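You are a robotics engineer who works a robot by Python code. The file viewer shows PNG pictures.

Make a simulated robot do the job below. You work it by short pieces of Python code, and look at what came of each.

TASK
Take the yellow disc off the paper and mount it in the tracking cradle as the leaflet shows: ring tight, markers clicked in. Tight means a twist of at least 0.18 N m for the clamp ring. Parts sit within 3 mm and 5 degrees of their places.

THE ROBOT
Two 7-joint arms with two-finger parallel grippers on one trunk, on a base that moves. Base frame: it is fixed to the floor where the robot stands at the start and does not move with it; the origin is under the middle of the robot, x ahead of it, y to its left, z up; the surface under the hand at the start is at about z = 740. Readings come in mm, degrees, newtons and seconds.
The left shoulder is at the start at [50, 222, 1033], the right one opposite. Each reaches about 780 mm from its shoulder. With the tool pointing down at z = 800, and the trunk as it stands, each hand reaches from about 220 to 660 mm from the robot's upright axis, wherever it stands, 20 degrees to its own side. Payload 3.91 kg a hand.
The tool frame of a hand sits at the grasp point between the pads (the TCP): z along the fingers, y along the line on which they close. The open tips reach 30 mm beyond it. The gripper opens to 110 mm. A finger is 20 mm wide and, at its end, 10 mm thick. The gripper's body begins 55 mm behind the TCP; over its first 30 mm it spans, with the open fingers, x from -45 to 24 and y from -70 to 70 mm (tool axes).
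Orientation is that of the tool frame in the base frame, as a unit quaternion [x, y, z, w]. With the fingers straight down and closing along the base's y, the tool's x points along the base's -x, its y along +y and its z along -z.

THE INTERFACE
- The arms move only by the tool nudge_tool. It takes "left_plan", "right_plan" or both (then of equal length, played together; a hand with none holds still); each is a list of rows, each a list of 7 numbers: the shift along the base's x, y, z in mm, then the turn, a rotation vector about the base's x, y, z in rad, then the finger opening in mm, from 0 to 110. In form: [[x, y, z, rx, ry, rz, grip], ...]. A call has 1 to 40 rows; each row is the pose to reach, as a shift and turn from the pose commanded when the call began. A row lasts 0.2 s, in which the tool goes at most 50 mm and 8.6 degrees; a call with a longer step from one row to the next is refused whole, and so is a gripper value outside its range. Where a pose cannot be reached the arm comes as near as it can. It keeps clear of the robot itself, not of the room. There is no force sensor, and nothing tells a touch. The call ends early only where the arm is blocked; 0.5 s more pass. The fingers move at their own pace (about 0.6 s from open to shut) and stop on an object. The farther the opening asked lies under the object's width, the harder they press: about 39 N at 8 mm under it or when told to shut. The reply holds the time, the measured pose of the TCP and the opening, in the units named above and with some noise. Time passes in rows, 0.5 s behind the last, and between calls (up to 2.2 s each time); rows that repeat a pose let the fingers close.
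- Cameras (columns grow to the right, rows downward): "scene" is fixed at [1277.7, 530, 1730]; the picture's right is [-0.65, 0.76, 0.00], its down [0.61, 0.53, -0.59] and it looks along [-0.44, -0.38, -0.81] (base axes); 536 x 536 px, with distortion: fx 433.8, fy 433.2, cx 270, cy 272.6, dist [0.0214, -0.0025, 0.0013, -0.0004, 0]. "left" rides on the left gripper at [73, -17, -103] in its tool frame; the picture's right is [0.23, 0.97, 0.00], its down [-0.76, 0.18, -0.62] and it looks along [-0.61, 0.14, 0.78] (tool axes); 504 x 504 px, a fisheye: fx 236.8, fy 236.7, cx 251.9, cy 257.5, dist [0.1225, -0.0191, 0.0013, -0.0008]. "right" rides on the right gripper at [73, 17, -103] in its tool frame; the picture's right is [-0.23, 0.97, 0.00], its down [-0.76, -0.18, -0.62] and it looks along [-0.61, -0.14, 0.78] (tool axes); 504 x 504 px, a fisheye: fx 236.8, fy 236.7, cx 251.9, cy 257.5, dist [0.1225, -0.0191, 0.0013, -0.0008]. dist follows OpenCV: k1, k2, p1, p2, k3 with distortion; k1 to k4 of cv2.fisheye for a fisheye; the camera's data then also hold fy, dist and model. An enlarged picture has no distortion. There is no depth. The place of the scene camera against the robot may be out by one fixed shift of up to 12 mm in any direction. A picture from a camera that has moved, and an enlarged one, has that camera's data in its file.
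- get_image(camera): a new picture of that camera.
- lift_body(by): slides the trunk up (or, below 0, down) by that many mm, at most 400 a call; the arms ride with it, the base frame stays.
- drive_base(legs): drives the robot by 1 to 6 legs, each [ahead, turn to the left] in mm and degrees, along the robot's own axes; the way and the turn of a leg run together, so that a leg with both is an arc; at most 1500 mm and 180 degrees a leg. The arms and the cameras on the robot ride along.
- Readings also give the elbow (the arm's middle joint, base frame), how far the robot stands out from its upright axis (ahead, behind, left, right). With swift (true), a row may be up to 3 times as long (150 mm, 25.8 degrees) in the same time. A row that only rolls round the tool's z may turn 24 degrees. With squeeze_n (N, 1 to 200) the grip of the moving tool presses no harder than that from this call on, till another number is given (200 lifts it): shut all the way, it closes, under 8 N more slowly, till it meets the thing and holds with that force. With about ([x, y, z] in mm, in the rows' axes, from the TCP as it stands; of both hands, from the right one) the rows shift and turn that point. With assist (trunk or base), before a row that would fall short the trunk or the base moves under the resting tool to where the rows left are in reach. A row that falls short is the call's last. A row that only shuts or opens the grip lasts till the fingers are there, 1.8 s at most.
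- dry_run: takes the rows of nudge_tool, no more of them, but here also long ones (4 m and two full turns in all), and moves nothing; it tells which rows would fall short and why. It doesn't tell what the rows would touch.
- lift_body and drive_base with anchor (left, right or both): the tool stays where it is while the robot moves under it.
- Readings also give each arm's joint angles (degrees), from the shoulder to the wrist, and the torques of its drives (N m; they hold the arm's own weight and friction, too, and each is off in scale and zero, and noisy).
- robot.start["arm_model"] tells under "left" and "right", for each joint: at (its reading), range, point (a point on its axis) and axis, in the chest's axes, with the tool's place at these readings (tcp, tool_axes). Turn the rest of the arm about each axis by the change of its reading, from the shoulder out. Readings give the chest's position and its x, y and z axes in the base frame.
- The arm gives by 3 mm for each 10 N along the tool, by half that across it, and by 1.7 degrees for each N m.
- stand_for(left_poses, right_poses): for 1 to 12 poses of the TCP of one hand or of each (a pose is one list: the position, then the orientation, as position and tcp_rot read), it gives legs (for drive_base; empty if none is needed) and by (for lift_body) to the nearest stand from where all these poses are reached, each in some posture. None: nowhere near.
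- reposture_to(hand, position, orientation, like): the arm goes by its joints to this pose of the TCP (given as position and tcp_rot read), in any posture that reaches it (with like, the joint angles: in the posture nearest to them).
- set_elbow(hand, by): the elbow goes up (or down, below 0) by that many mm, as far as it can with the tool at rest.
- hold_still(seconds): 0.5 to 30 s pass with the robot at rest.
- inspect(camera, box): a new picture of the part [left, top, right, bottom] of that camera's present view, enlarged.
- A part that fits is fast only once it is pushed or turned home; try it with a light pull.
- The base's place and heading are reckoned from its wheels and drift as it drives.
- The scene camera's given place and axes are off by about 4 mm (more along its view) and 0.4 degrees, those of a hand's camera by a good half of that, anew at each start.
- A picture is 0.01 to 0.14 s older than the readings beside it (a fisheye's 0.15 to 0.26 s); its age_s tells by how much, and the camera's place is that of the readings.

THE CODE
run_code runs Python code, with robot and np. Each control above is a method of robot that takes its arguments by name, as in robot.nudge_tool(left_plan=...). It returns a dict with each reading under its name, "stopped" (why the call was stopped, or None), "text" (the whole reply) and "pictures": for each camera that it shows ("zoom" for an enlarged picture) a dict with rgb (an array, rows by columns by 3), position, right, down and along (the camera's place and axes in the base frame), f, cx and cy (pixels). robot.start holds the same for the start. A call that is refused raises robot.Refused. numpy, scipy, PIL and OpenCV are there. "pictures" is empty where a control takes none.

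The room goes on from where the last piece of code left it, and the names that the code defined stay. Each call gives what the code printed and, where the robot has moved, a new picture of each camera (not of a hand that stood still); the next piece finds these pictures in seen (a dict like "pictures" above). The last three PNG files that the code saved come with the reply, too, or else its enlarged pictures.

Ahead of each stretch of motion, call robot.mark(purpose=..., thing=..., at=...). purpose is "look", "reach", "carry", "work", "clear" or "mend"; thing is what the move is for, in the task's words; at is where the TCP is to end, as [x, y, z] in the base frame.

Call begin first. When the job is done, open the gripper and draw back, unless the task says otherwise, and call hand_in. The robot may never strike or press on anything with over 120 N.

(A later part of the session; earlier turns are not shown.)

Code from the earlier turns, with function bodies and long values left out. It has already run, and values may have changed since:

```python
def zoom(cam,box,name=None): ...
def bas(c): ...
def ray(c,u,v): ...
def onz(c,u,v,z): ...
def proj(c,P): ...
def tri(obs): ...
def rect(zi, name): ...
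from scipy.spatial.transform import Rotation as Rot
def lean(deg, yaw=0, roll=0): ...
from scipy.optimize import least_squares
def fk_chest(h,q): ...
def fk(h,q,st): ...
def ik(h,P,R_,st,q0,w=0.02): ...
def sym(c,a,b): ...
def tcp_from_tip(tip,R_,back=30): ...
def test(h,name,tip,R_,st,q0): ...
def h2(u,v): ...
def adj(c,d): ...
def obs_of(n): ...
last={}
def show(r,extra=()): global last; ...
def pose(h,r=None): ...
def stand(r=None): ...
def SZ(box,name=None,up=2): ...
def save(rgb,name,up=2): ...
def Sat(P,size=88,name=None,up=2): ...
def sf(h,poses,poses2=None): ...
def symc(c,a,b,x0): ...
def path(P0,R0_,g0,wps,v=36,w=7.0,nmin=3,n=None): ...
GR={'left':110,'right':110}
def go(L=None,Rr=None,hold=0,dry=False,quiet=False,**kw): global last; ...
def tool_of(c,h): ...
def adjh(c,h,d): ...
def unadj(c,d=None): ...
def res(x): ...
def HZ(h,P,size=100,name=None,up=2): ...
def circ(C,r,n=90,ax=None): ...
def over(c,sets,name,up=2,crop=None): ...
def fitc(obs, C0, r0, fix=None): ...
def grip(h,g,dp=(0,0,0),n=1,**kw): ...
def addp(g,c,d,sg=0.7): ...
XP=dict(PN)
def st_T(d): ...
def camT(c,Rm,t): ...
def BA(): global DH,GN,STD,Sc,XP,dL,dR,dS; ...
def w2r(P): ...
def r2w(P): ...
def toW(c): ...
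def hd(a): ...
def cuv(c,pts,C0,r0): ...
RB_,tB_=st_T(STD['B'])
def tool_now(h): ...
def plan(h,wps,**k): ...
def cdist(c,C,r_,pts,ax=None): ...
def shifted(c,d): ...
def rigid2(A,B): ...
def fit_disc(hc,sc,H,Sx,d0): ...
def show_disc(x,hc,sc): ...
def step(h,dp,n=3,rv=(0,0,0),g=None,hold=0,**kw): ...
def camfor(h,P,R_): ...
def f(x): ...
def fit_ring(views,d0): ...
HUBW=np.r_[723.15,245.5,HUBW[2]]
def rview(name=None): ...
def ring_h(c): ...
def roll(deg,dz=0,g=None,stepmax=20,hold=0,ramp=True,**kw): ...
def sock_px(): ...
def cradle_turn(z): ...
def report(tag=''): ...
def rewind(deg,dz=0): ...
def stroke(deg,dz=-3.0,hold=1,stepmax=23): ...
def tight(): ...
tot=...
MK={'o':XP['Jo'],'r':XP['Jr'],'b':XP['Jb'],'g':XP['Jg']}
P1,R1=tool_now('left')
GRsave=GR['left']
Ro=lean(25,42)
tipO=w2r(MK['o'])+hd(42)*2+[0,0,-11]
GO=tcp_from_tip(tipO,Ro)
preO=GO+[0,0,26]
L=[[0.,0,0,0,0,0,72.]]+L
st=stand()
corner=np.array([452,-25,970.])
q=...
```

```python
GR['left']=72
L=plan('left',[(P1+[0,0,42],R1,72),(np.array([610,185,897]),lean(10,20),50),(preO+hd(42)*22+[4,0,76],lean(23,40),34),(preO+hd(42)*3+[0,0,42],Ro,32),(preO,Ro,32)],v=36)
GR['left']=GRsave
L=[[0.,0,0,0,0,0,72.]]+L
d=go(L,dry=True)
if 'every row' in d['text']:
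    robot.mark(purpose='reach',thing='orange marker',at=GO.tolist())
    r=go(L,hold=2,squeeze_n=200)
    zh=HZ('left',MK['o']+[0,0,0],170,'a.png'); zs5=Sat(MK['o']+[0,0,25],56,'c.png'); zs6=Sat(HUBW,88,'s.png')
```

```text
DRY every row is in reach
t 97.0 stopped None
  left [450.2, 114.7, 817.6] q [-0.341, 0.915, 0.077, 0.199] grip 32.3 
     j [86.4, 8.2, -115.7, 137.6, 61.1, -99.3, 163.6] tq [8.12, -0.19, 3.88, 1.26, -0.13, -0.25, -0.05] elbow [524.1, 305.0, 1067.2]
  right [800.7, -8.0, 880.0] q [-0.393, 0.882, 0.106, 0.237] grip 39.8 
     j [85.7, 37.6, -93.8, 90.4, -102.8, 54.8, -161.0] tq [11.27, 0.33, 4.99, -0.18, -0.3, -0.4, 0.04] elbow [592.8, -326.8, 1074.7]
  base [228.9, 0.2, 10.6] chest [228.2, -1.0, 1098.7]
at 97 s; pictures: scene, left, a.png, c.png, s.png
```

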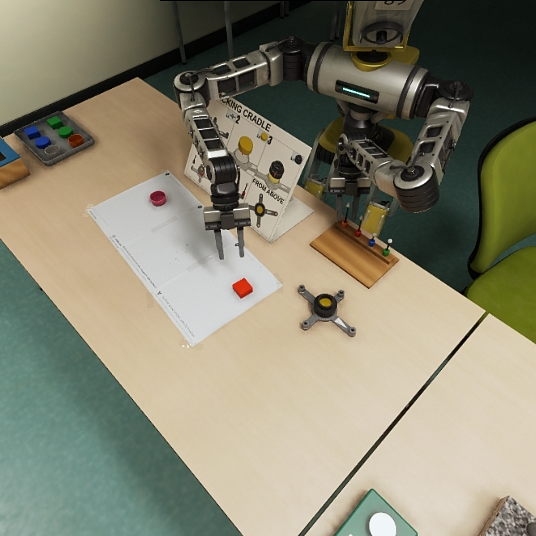

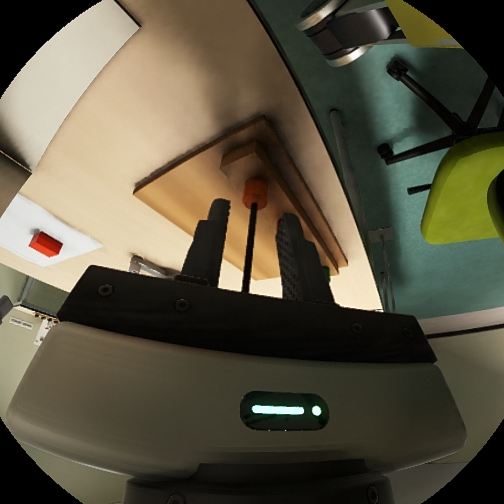

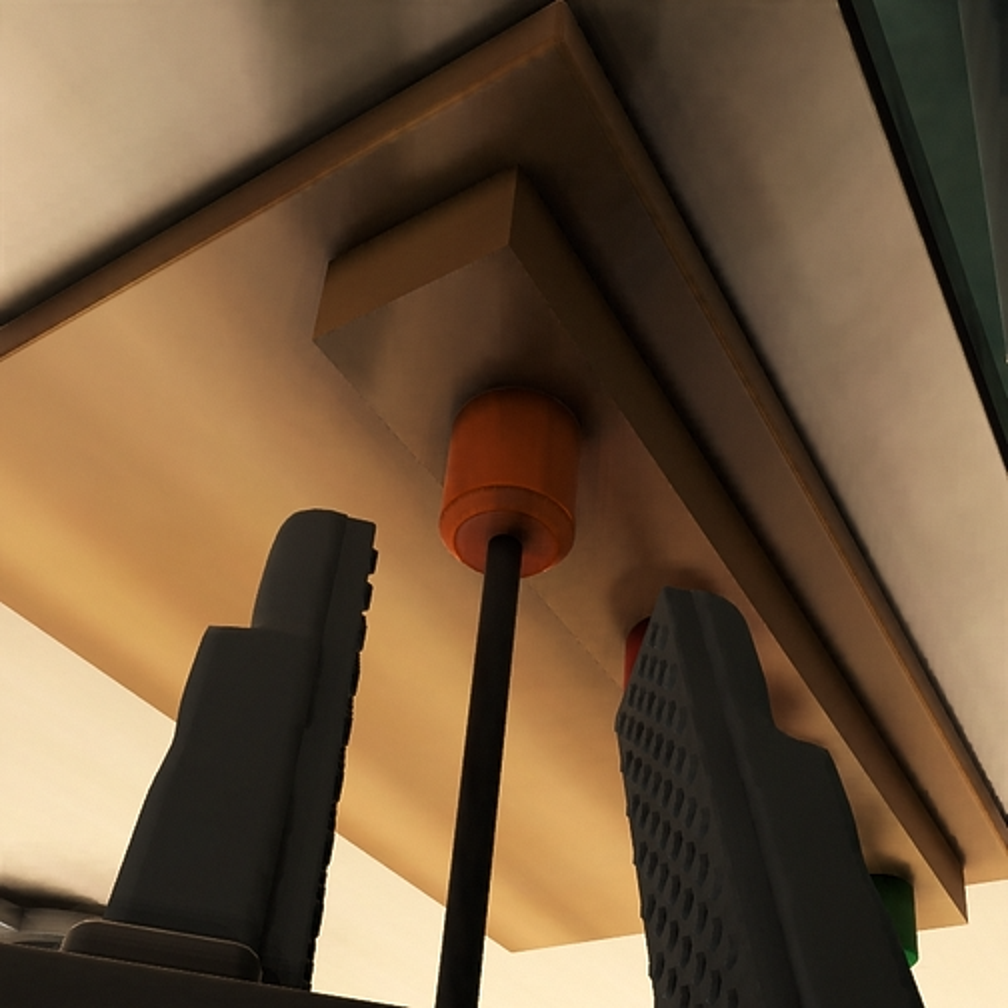

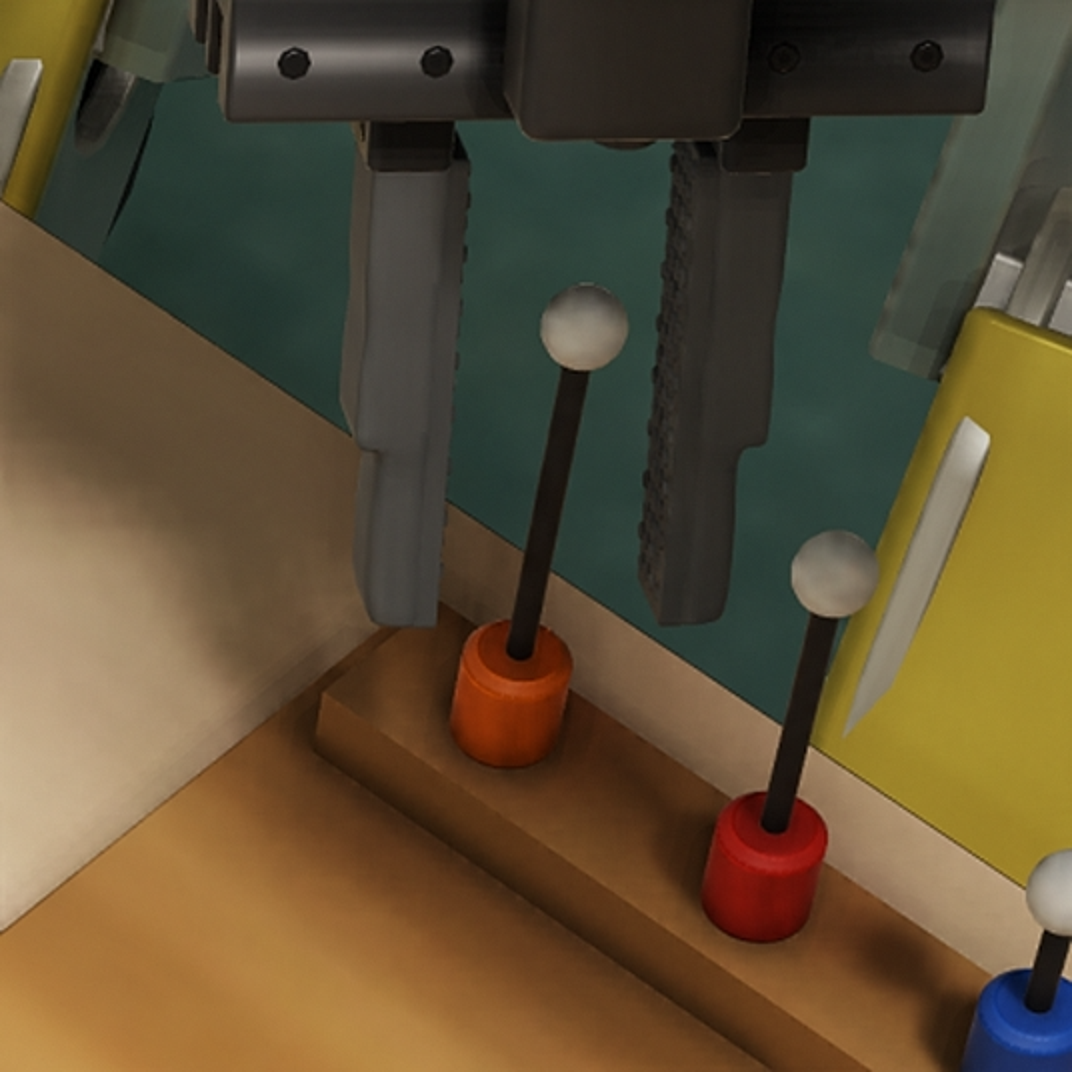

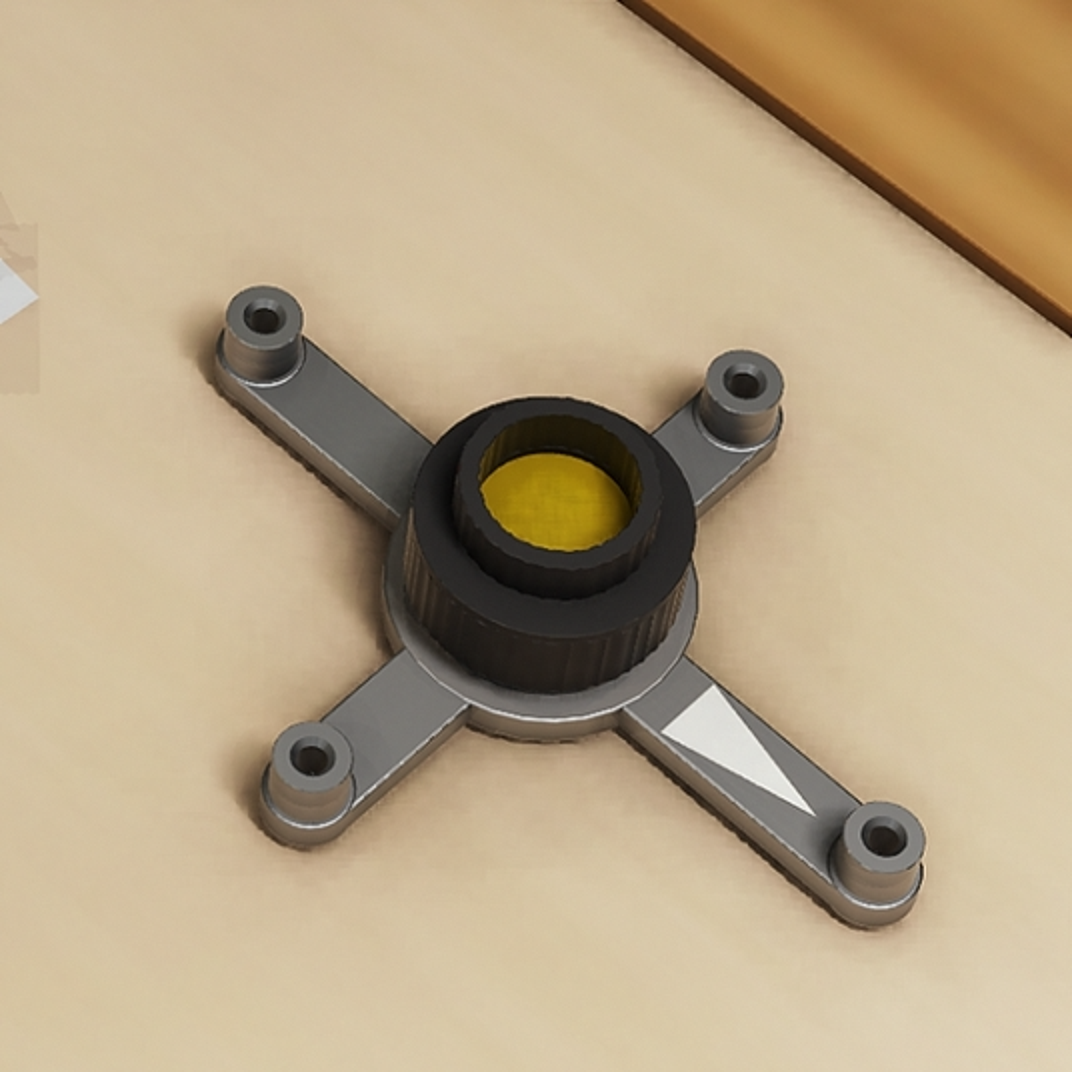

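```python
SOC={k:onz(zs6,*h2(*uv),762.0) for k,uv in dict(b=(744,382),g=(264,316),o=(312,755),r=(884,837)).items()}; print(SOC)
def marker_rel(zh,sc,top_s,top_h,fingers,gw):
    Pw,Rw=r2w(zh['tool'][0]),RB_@zh['tool'][1]; hw=gw/2+0.95; J=onz(sc,*h2(*top_s),780.0)
    def f(d):
        r=list(proj(shifted(zh,d),J)[0]-h2(*top_h))
        for (sx,sy),uv in fingers: r+=list(proj(sc,Pw+d+Rw@[10*sx,hw*sy,30])[0]-h2(*uv))
        return np.r_[r,d/2.0]
    s=least_squares(f,np.zeros(3)); tip=Pw+s.x+Rw@[0,0,30]
    print('J',J,'hand shift',s.x,'res',s.fun[:-3],'J from tip',J-tip); return J-tip
rel=marker_rel(zh,zs5,(519,652),(506,544),[((-1,-1),(437,626)),((-1,1),(661,625))],32.1)
print('fwd',rel@hd(42),'side',rel@hd(132))
J=r2w(zh['tool'][0])+RB_@zh['tool'][1]@[0,0,30]+rel
_=over(zh,[circ(J,6.5,30),circ(J-[0,0,1.5],8,30),circ(J-[0,0,20],8,30),J+np.outer(np.arange(0,70,3),[0,0,1])],'a.png')
```

```text
{'b': array([658.93, 252.62, 762.  ]), 'g': array([713.77, 161.75, 762.  ]), 'o': array([794.3 , 238.16, 762.  ]), 'r': array([732.48, 339.96, 762.  ])}
J [458.05 122.26 780.  ] hand shift [0.07 0.14 1.3 ] res [-1.08 -0.37 -0.44  0.41 -0.97 -0.2 ] J from tip [  0.08  -1.36 -12.35]
fwd -0.8482402318872712 side -1.0632023211602217
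at 97 s; pictures: a.png
```

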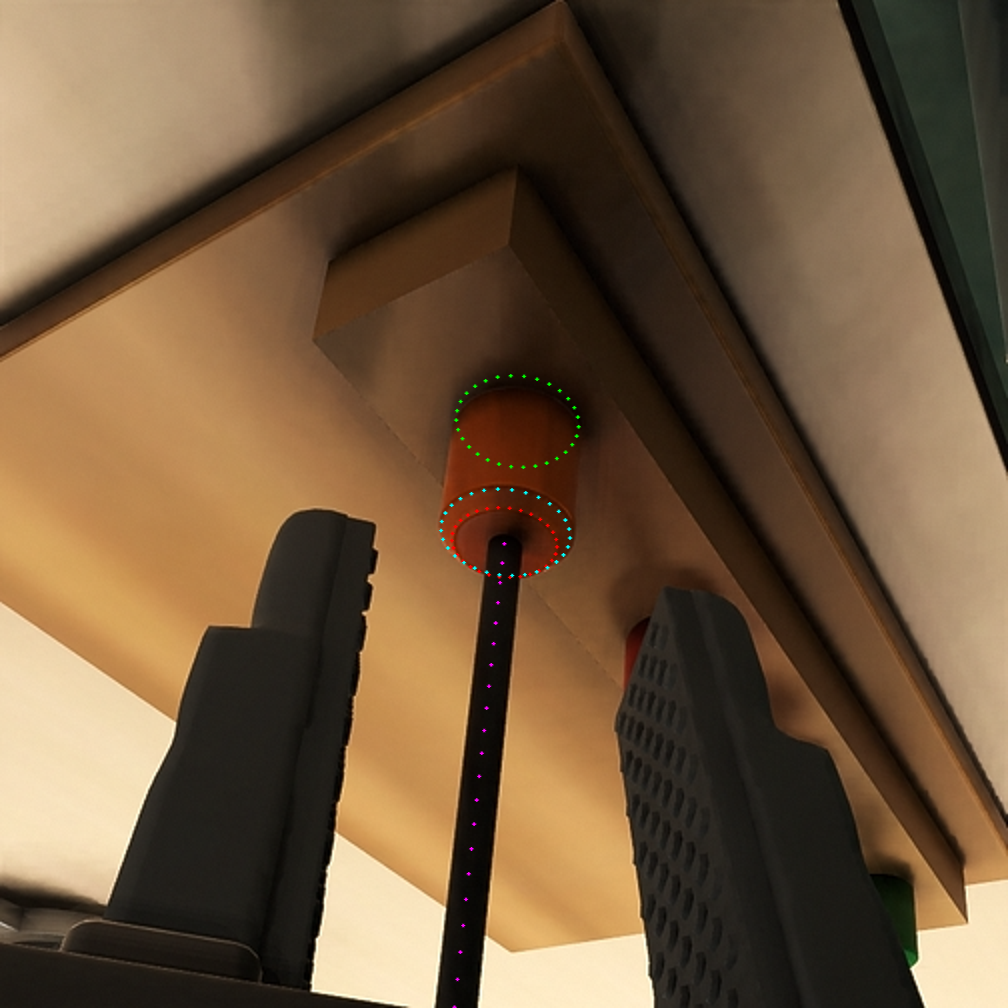

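```python
dp=rel+[0,0,-10.5]+hd(42)*2
P1,R1=tool_now('left')
r=go(path(P1,R1,GR['left'],[(P1+dp,R1,26)],v=10),quiet=True)
r=grip('left',0,n=2)
zh=HZ('left',MK['o']+[0,0,0],170,'a.png'); zs5=Sat(MK['o']+[0,0,25],56,'c.png')
```

```text
t 99.4 stopped None
  left [451.5, 115.6, 796.0] q [-0.341, 0.915, 0.078, 0.199] grip 15.4 
     j [83.9, 7.9, -119.1, 135.1, 57.0, -97.8, 163.2] tq [8.71, -0.78, 3.81, 1.53, -0.14, -0.31, -0.01] elbow [522.1, 302.4, 1059.1]
  right [800.7, -8.0, 879.6] q [-0.393, 0.882, 0.106, 0.237] grip 39.8 
     j [85.7, 37.6, -93.9, 90.4, -102.8, 54.8, -161.0] tq [11.63, 0.48, 4.92, -0.22, -0.26, -0.35, 0.07] elbow [592.8, -326.8, 1074.7]
  base [228.9, 0.2, 10.6] chest [228.2, -1.0, 1098.7]
at 99 s; pictures: scene, left, a.png, c.png
```

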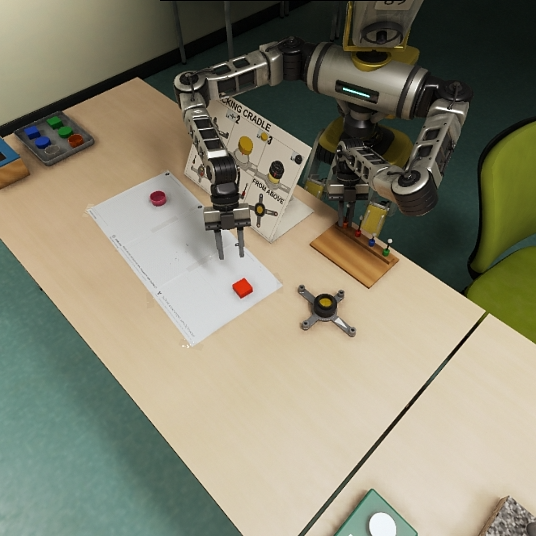

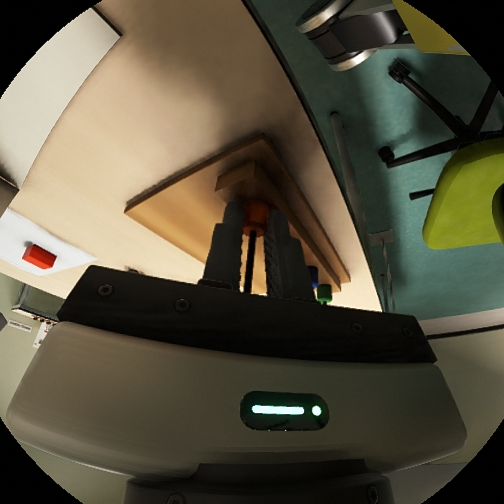

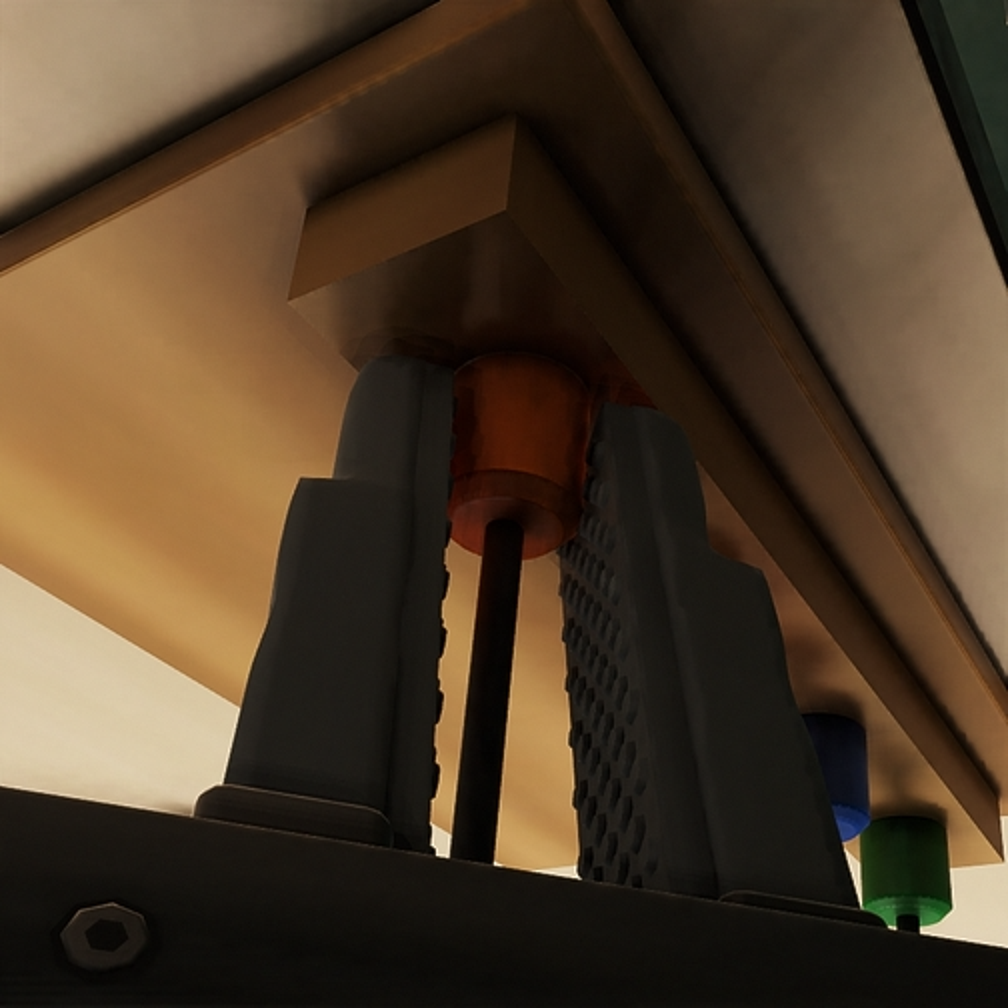

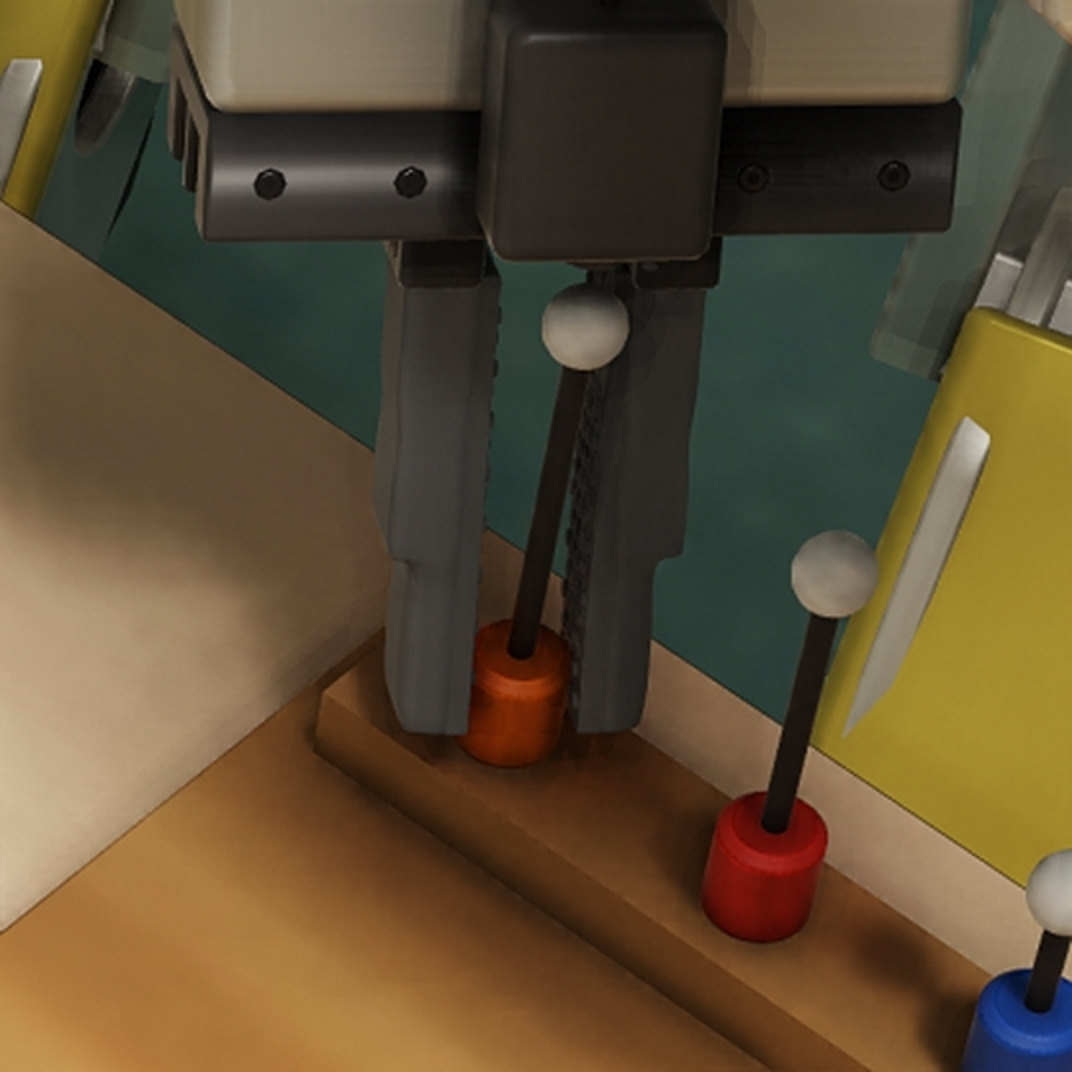

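```python
P1,R1=tool_now('left')
off=hd(42)*2+[0,0,7.8]-R1.apply([0,0,30])      # TCP from the marker body's bottom centre
yaw=Rot.from_euler('z',-27,degrees=True); RH=yaw*R1
PH=w2r(SOC['o'])+[0,0,17]+yaw.apply(off)
robot.mark(purpose='carry',thing='orange marker',at=(PH-[0,0,17]).tolist())
up=[[0,0,4.,0,0,0,0],[0,0,12.,0,0,0,0]]
L=path(P1,R1,0,[(P1+[0,0,24],R1,0),(P1+[50,6,58],Rot.from_euler('z',-5,degrees=True)*R1,0),(np.array([700,200,862]),Rot.from_euler('z',-23,degrees=True)*R1,0),(PH+[-6,-2,26],RH,0),(PH,RH,0)],v=32)
print(np.round(L[:5],1))
d=go(L,dry=True); print(len(L),PH)
if 'every row' in d['text']:
    r=go(L,hold=3)
    zh=HZ('left',SOC['o']+[0,0,16],100,'a.png'); zs5=Sat(SOC['o']+[0,0,38],48,'s.png'); zr=HZ('right',SOC['o']+[0,0,35],90,'c.png')
```

```text
[[ 0.   0.  10.2  0.   0.   0.   0. ]
 [ 0.3  0.  26.7 -0.  -0.  -0.   0. ]
 [19.2  2.  46.5 -0.  -0.  -0.   0. ]
 [48.1  5.7 57.8 -0.  -0.  -0.1  0. ]
 [72.3 10.9 59.9 -0.  -0.  -0.1  0. ]]
DRY every row is in reach
17 [786.43 234.24 814.04]
t 103.5 stopped None
  left [783.5, 235.1, 815.3] q [-0.119, 0.969, 0.031, 0.214] grip 15.4 
     j [91.0, 23.8, -112.6, 78.0, 70.8, -57.0, 67.9] tq [14.53, 0.08, 5.38, -0.83, -0.28, 0.14, -0.01] elbow [492.4, 380.3, 1090.2]
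  right [800.7, -8.0, 879.6] q [-0.393, 0.882, 0.106, 0.237] grip 39.8 
     j [86.1, 37.7, -93.7, 90.5, -102.5, 55.2, -161.0] tq [11.56, 0.27, 5.08, -0.28, -0.26, -0.37, 0.07] elbow [590.9, -326.4, 1076.0]
  base [228.9, 0.2, 10.6] chest [228.8, -1.0, 1093.3]
at 104 s; pictures: scene, left, a.png, s.png, c.png
```

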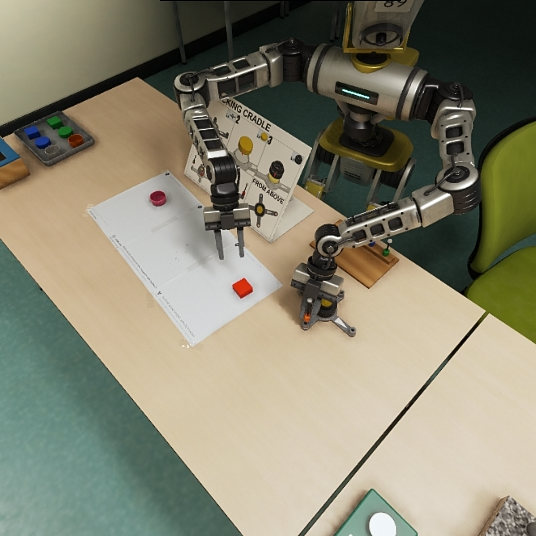

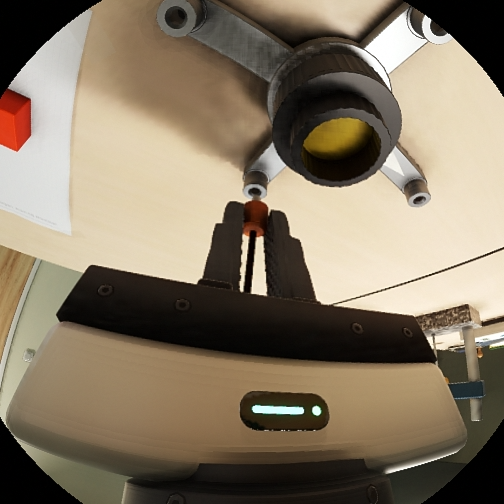

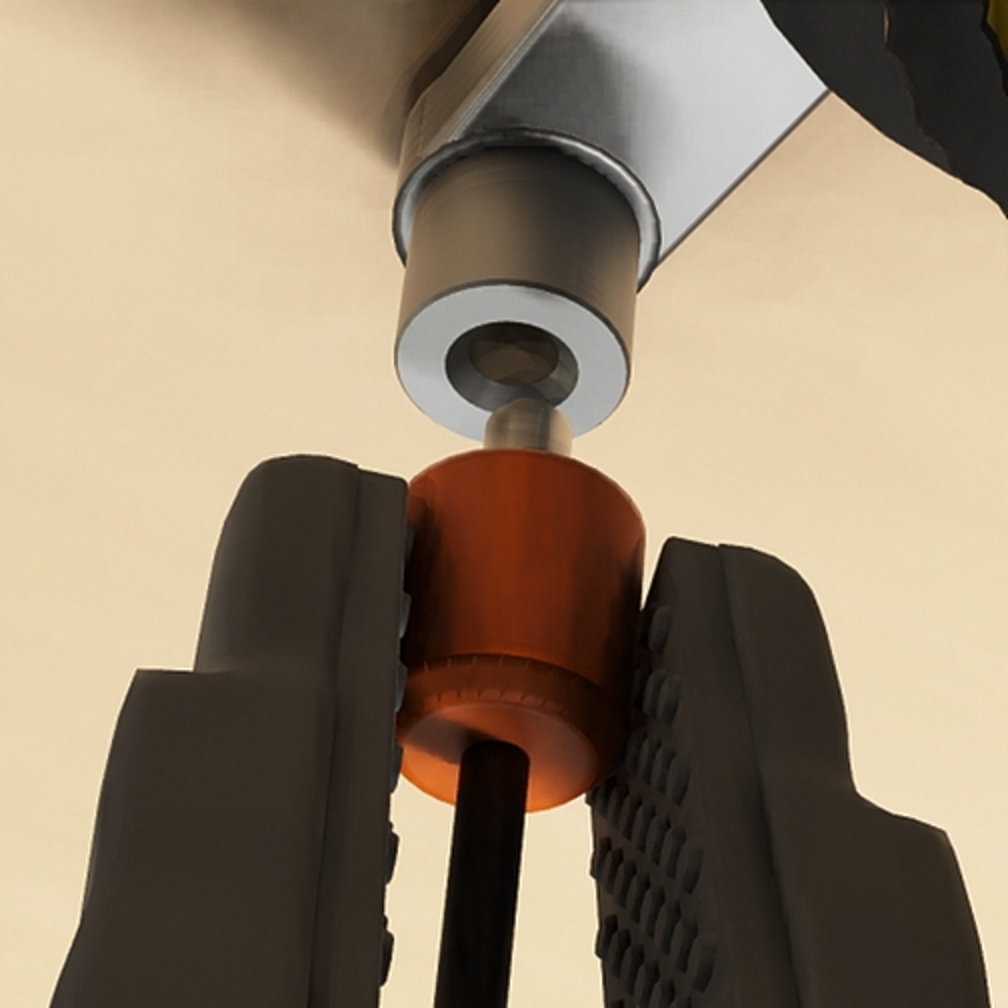

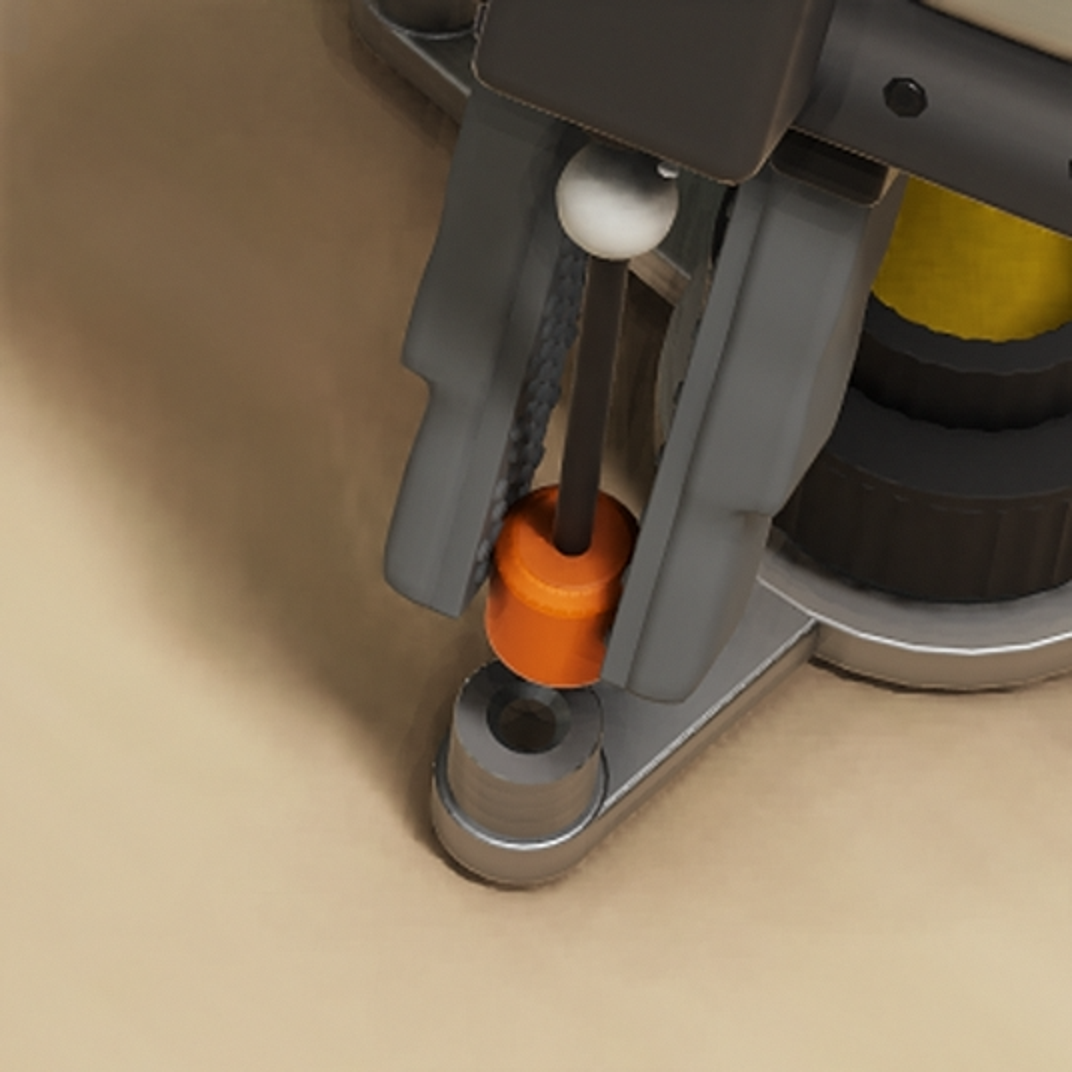

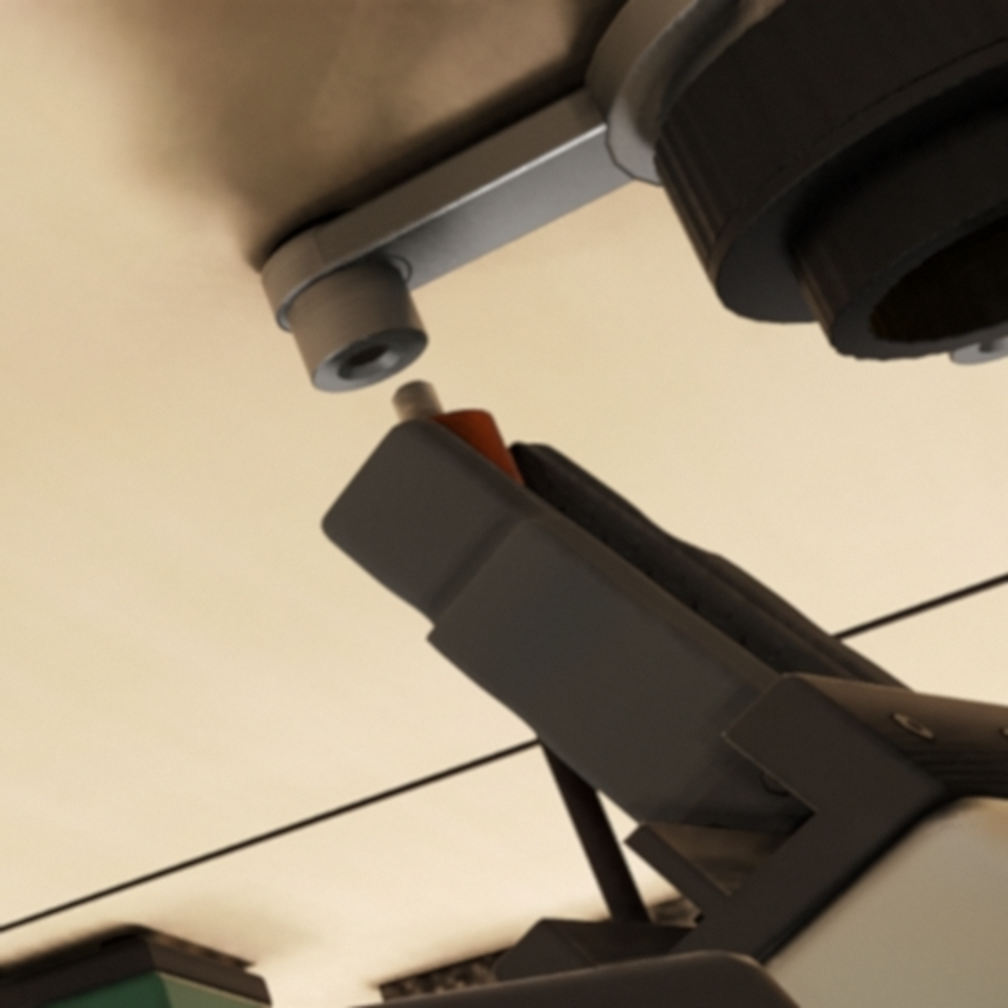

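```python
BALL=dict(o=70.3,r=55.5,g=40.8,b=25.7); HB=18.3
def ldist(c,A,B,pts):
    a,b=proj(c,[A,B]); t=(b-a)/np.linalg.norm(b-a); return [t[0]*(h2(*p)[1]-a[1])-t[1]*(h2(*p)[0]-a[0]) for p in pts]
def fit_mark(k,views,d0,draw=True):
    n=len(views)
    def model(x):
        S_=np.r_[x[:2],762.0]; B=S_+x[2:5]; ax=np.r_[x[5:7]/57.3,1]; ax/=np.linalg.norm(ax); return S_,B,ax
    def cams(x): return [c if i==0 else shifted(c,x[4+3*i:7+3*i]) for i,(c,_) in enumerate(views)]
    def f(x):
        S_,B,ax=model(x); r=[]
        for c,(_,O) in zip(cams(x),views):
            r+=cdist(c,S_,8.05,O.get('st',[]))+cdist(c,S_,4.5,O.get('ch',[]))+cdist(c,B,8.05,O.get('bb',[]),ax)+ldist(c,B,B+ax*40,O.get('ax',[]))
            for nm_,P in (('sc',S_),('J',B+ax*HB),('ball',B+ax*(HB+BALL[k]))):
                if nm_ in O: r+=list((proj(c,P)[0]-h2(*O[nm_]))*(0.6 if nm_=='J' else 1))
        return np.r_[r,x[7:]/2.5,x[5:7]/2.0]
    s=least_squares(f,np.r_[SOC[k][:2],d0,0,0,np.zeros(3*(n-1))]); x=s.x; S_,B,ax=model(x)
    print('socket',x[:2],'body bottom from socket',x[2:5],'peg tip',x[2:5]-ax*9,'tilt',x[5:7],'shifts',x[7:],'rms',np.sqrt(np.mean(s.fun**2)).round(2))
    if draw:
        for c,nm_ in zip(cams(x),('s.png','a.png','c.png')): over(c,[circ(S_,8.05,40),circ(S_,4.5,24),circ(B,8.05,40,ax),circ(B+ax*HB,6.3,30,ax),B+np.outer(np.arange(-9,HB+BALL[k]+0.1,3),ax),circ(B-ax*9,3,16,ax)],nm_)
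    return x
V=[(zs5,dict(st=[(453,715),(525,786),(601,725),(475,676)],ch=[(486,715),(571,718),(528,753)],bb=[(565,687),(487,625),(510,669)],J=(572,541),ball=(617,200))),
   (zh,dict(st=[(395,355),(631,375),(515,284),(440,420),(590,425)],ch=[(445,365),(578,372),(512,321)],bb=[(525,448),(440,463),(610,478),(644,525)],ax=[(479,1000),(528,432),(494,780)])),
   (zr,dict(sc=(369,361),ax=[(418,402),(606,860)]))]
xm=fit_mark('o',V,[-3,1,17])
```

```text
socket [794.96 238.71] body bottom from socket [-3.87  0.17 17.  ] peg tip [-3.82  0.15  8.  ] tilt [-0.31  0.13] shifts [ 2.13  2.35 -3.91 -0.22 -0.19 -0.42] rms 0.99
at 104 s; pictures: s.png, a.png, c.png
```

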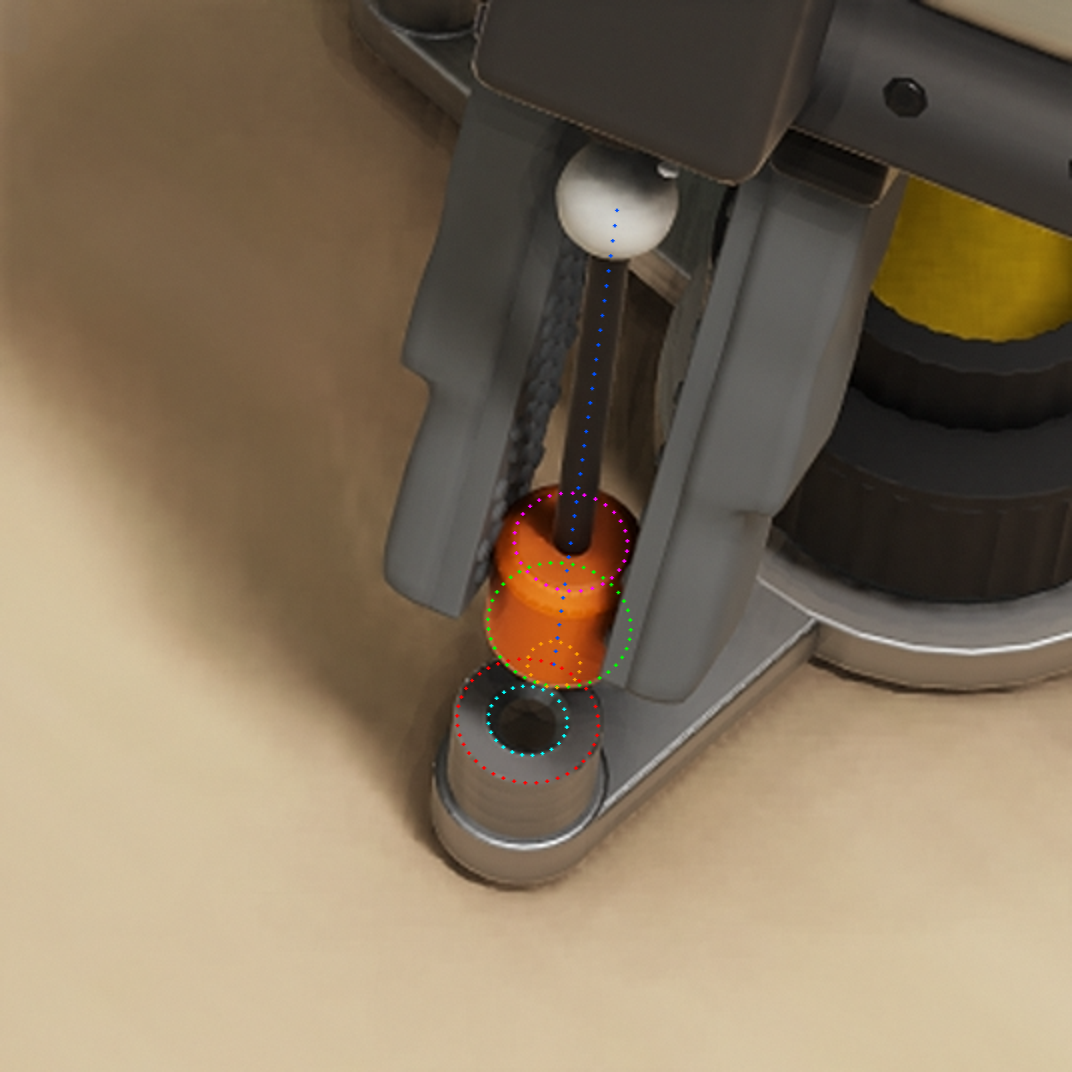

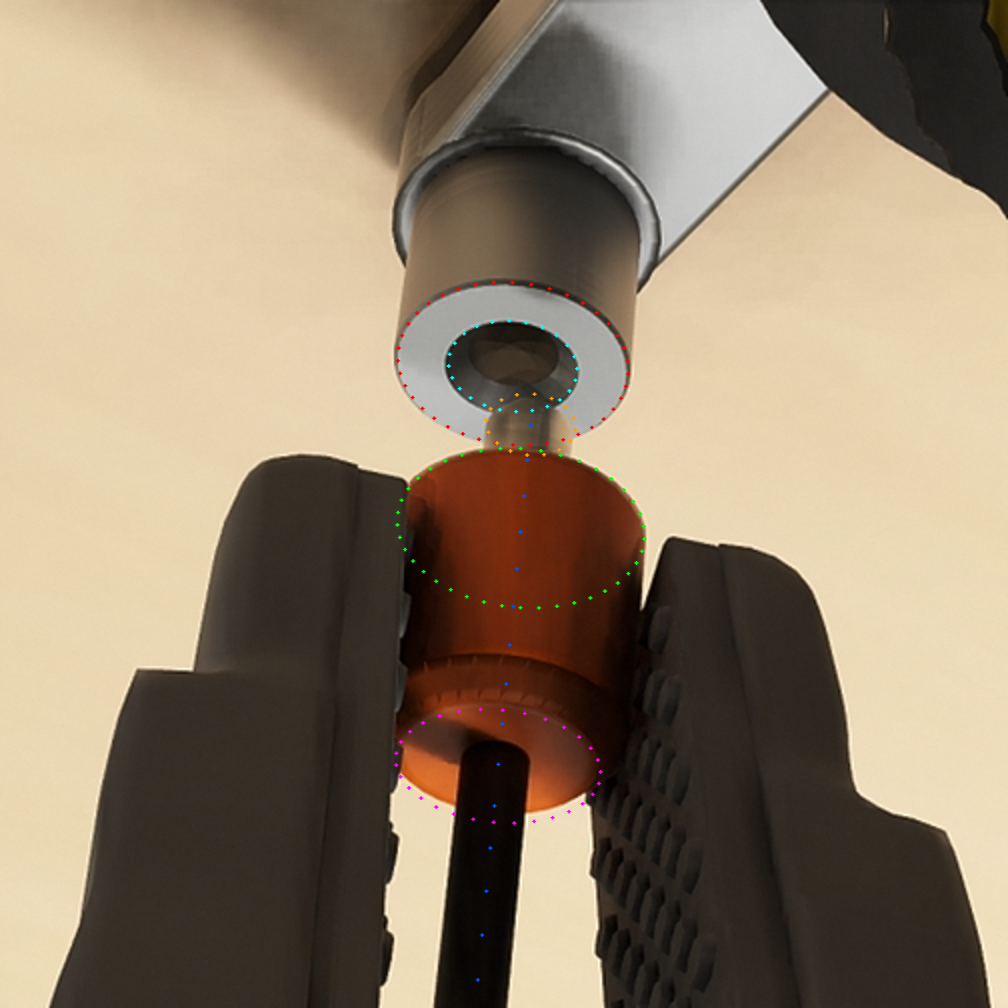

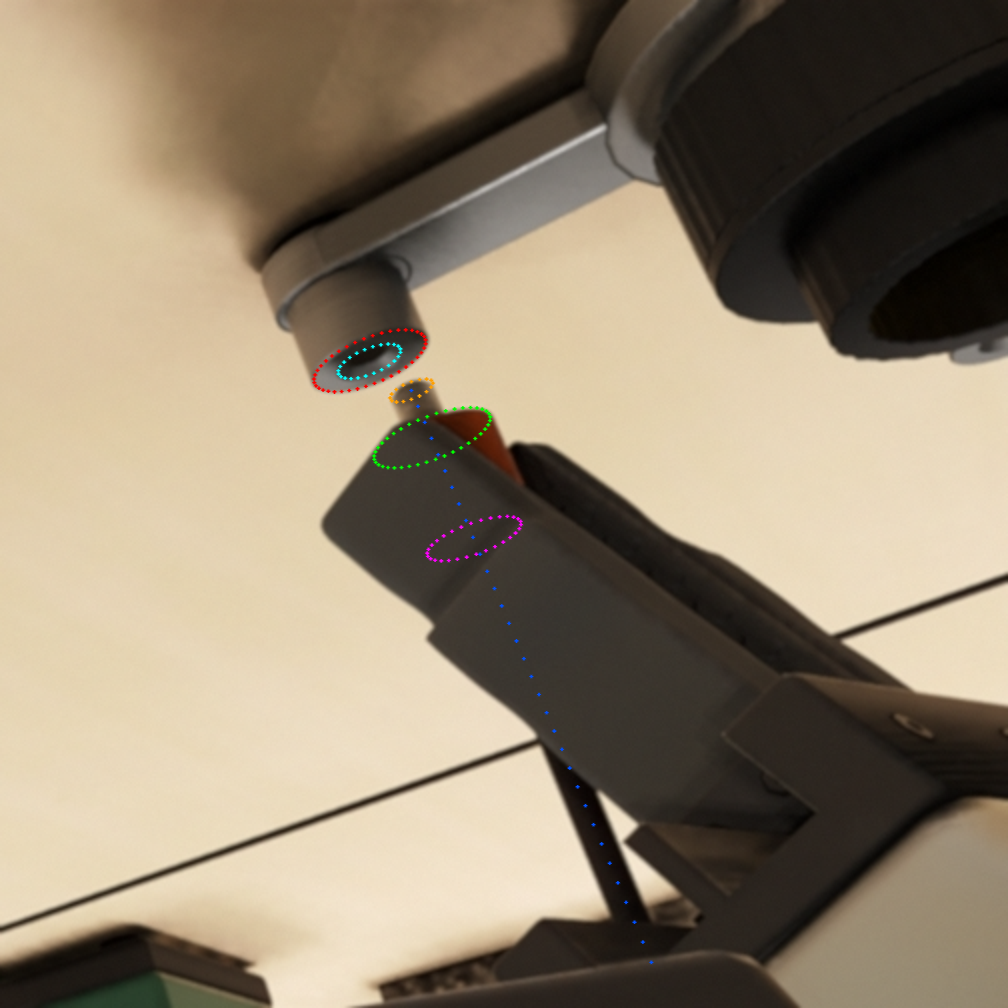

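```python
def feed(xm,to=3.0,h='left'):
    ax=np.r_[xm[5:7]/57.3,1]; t=xm[2:5]-ax*9; dx,dy=-t[0],-t[1]; z0=xm[4]
    zs_=[max(z0-2,12.5),11.5,10,8,6,4.5,to]; fr=[0.6,1,1,1,1,1,1]
    rows=[[float(dx*a),float(dy*a),float(z_-z0),0.,0.,0.,0.] for a,z_ in zip(fr,zs_) if z_>=to]
    return go(rows,hold=3)
def look3(k,zc=10):
    global zh,zs5,zr
    zh=HZ('left',SOC[k]+[0,0,zc],100,'a.png'); zs5=Sat(SOC[k]+[0,0,30],48,'s.png'); zr=HZ('right',SOC[k]+[0,0,15],50,'c.png')
r=feed(xm,3.0); look3('o')
```

```text
t 105.6 stopped None
  left [788.2, 234.9, 801.8] q [-0.119, 0.969, 0.031, 0.214] grip 15.4 
     j [89.0, 22.7, -112.7, 75.4, 70.1, -55.7, 67.4] tq [14.42, -0.64, 5.21, -1.01, -0.3, 0.17, -0.01] elbow [497.1, 373.9, 1080.0]
  right [800.7, -8.0, 879.6] q [-0.393, 0.882, 0.106, 0.237] grip 39.8 
     j [86.1, 37.7, -93.7, 90.5, -102.5, 55.2, -161.0] tq [11.56, 0.51, 5.0, -0.23, -0.26, -0.39, 0.07] elbow [592.2, -327.7, 1077.4]
  base [228.9, 0.2, 10.6] chest [228.7, -1.0, 1093.3]
at 106 s; pictures: scene, left, a.png, s.png, c.png
```

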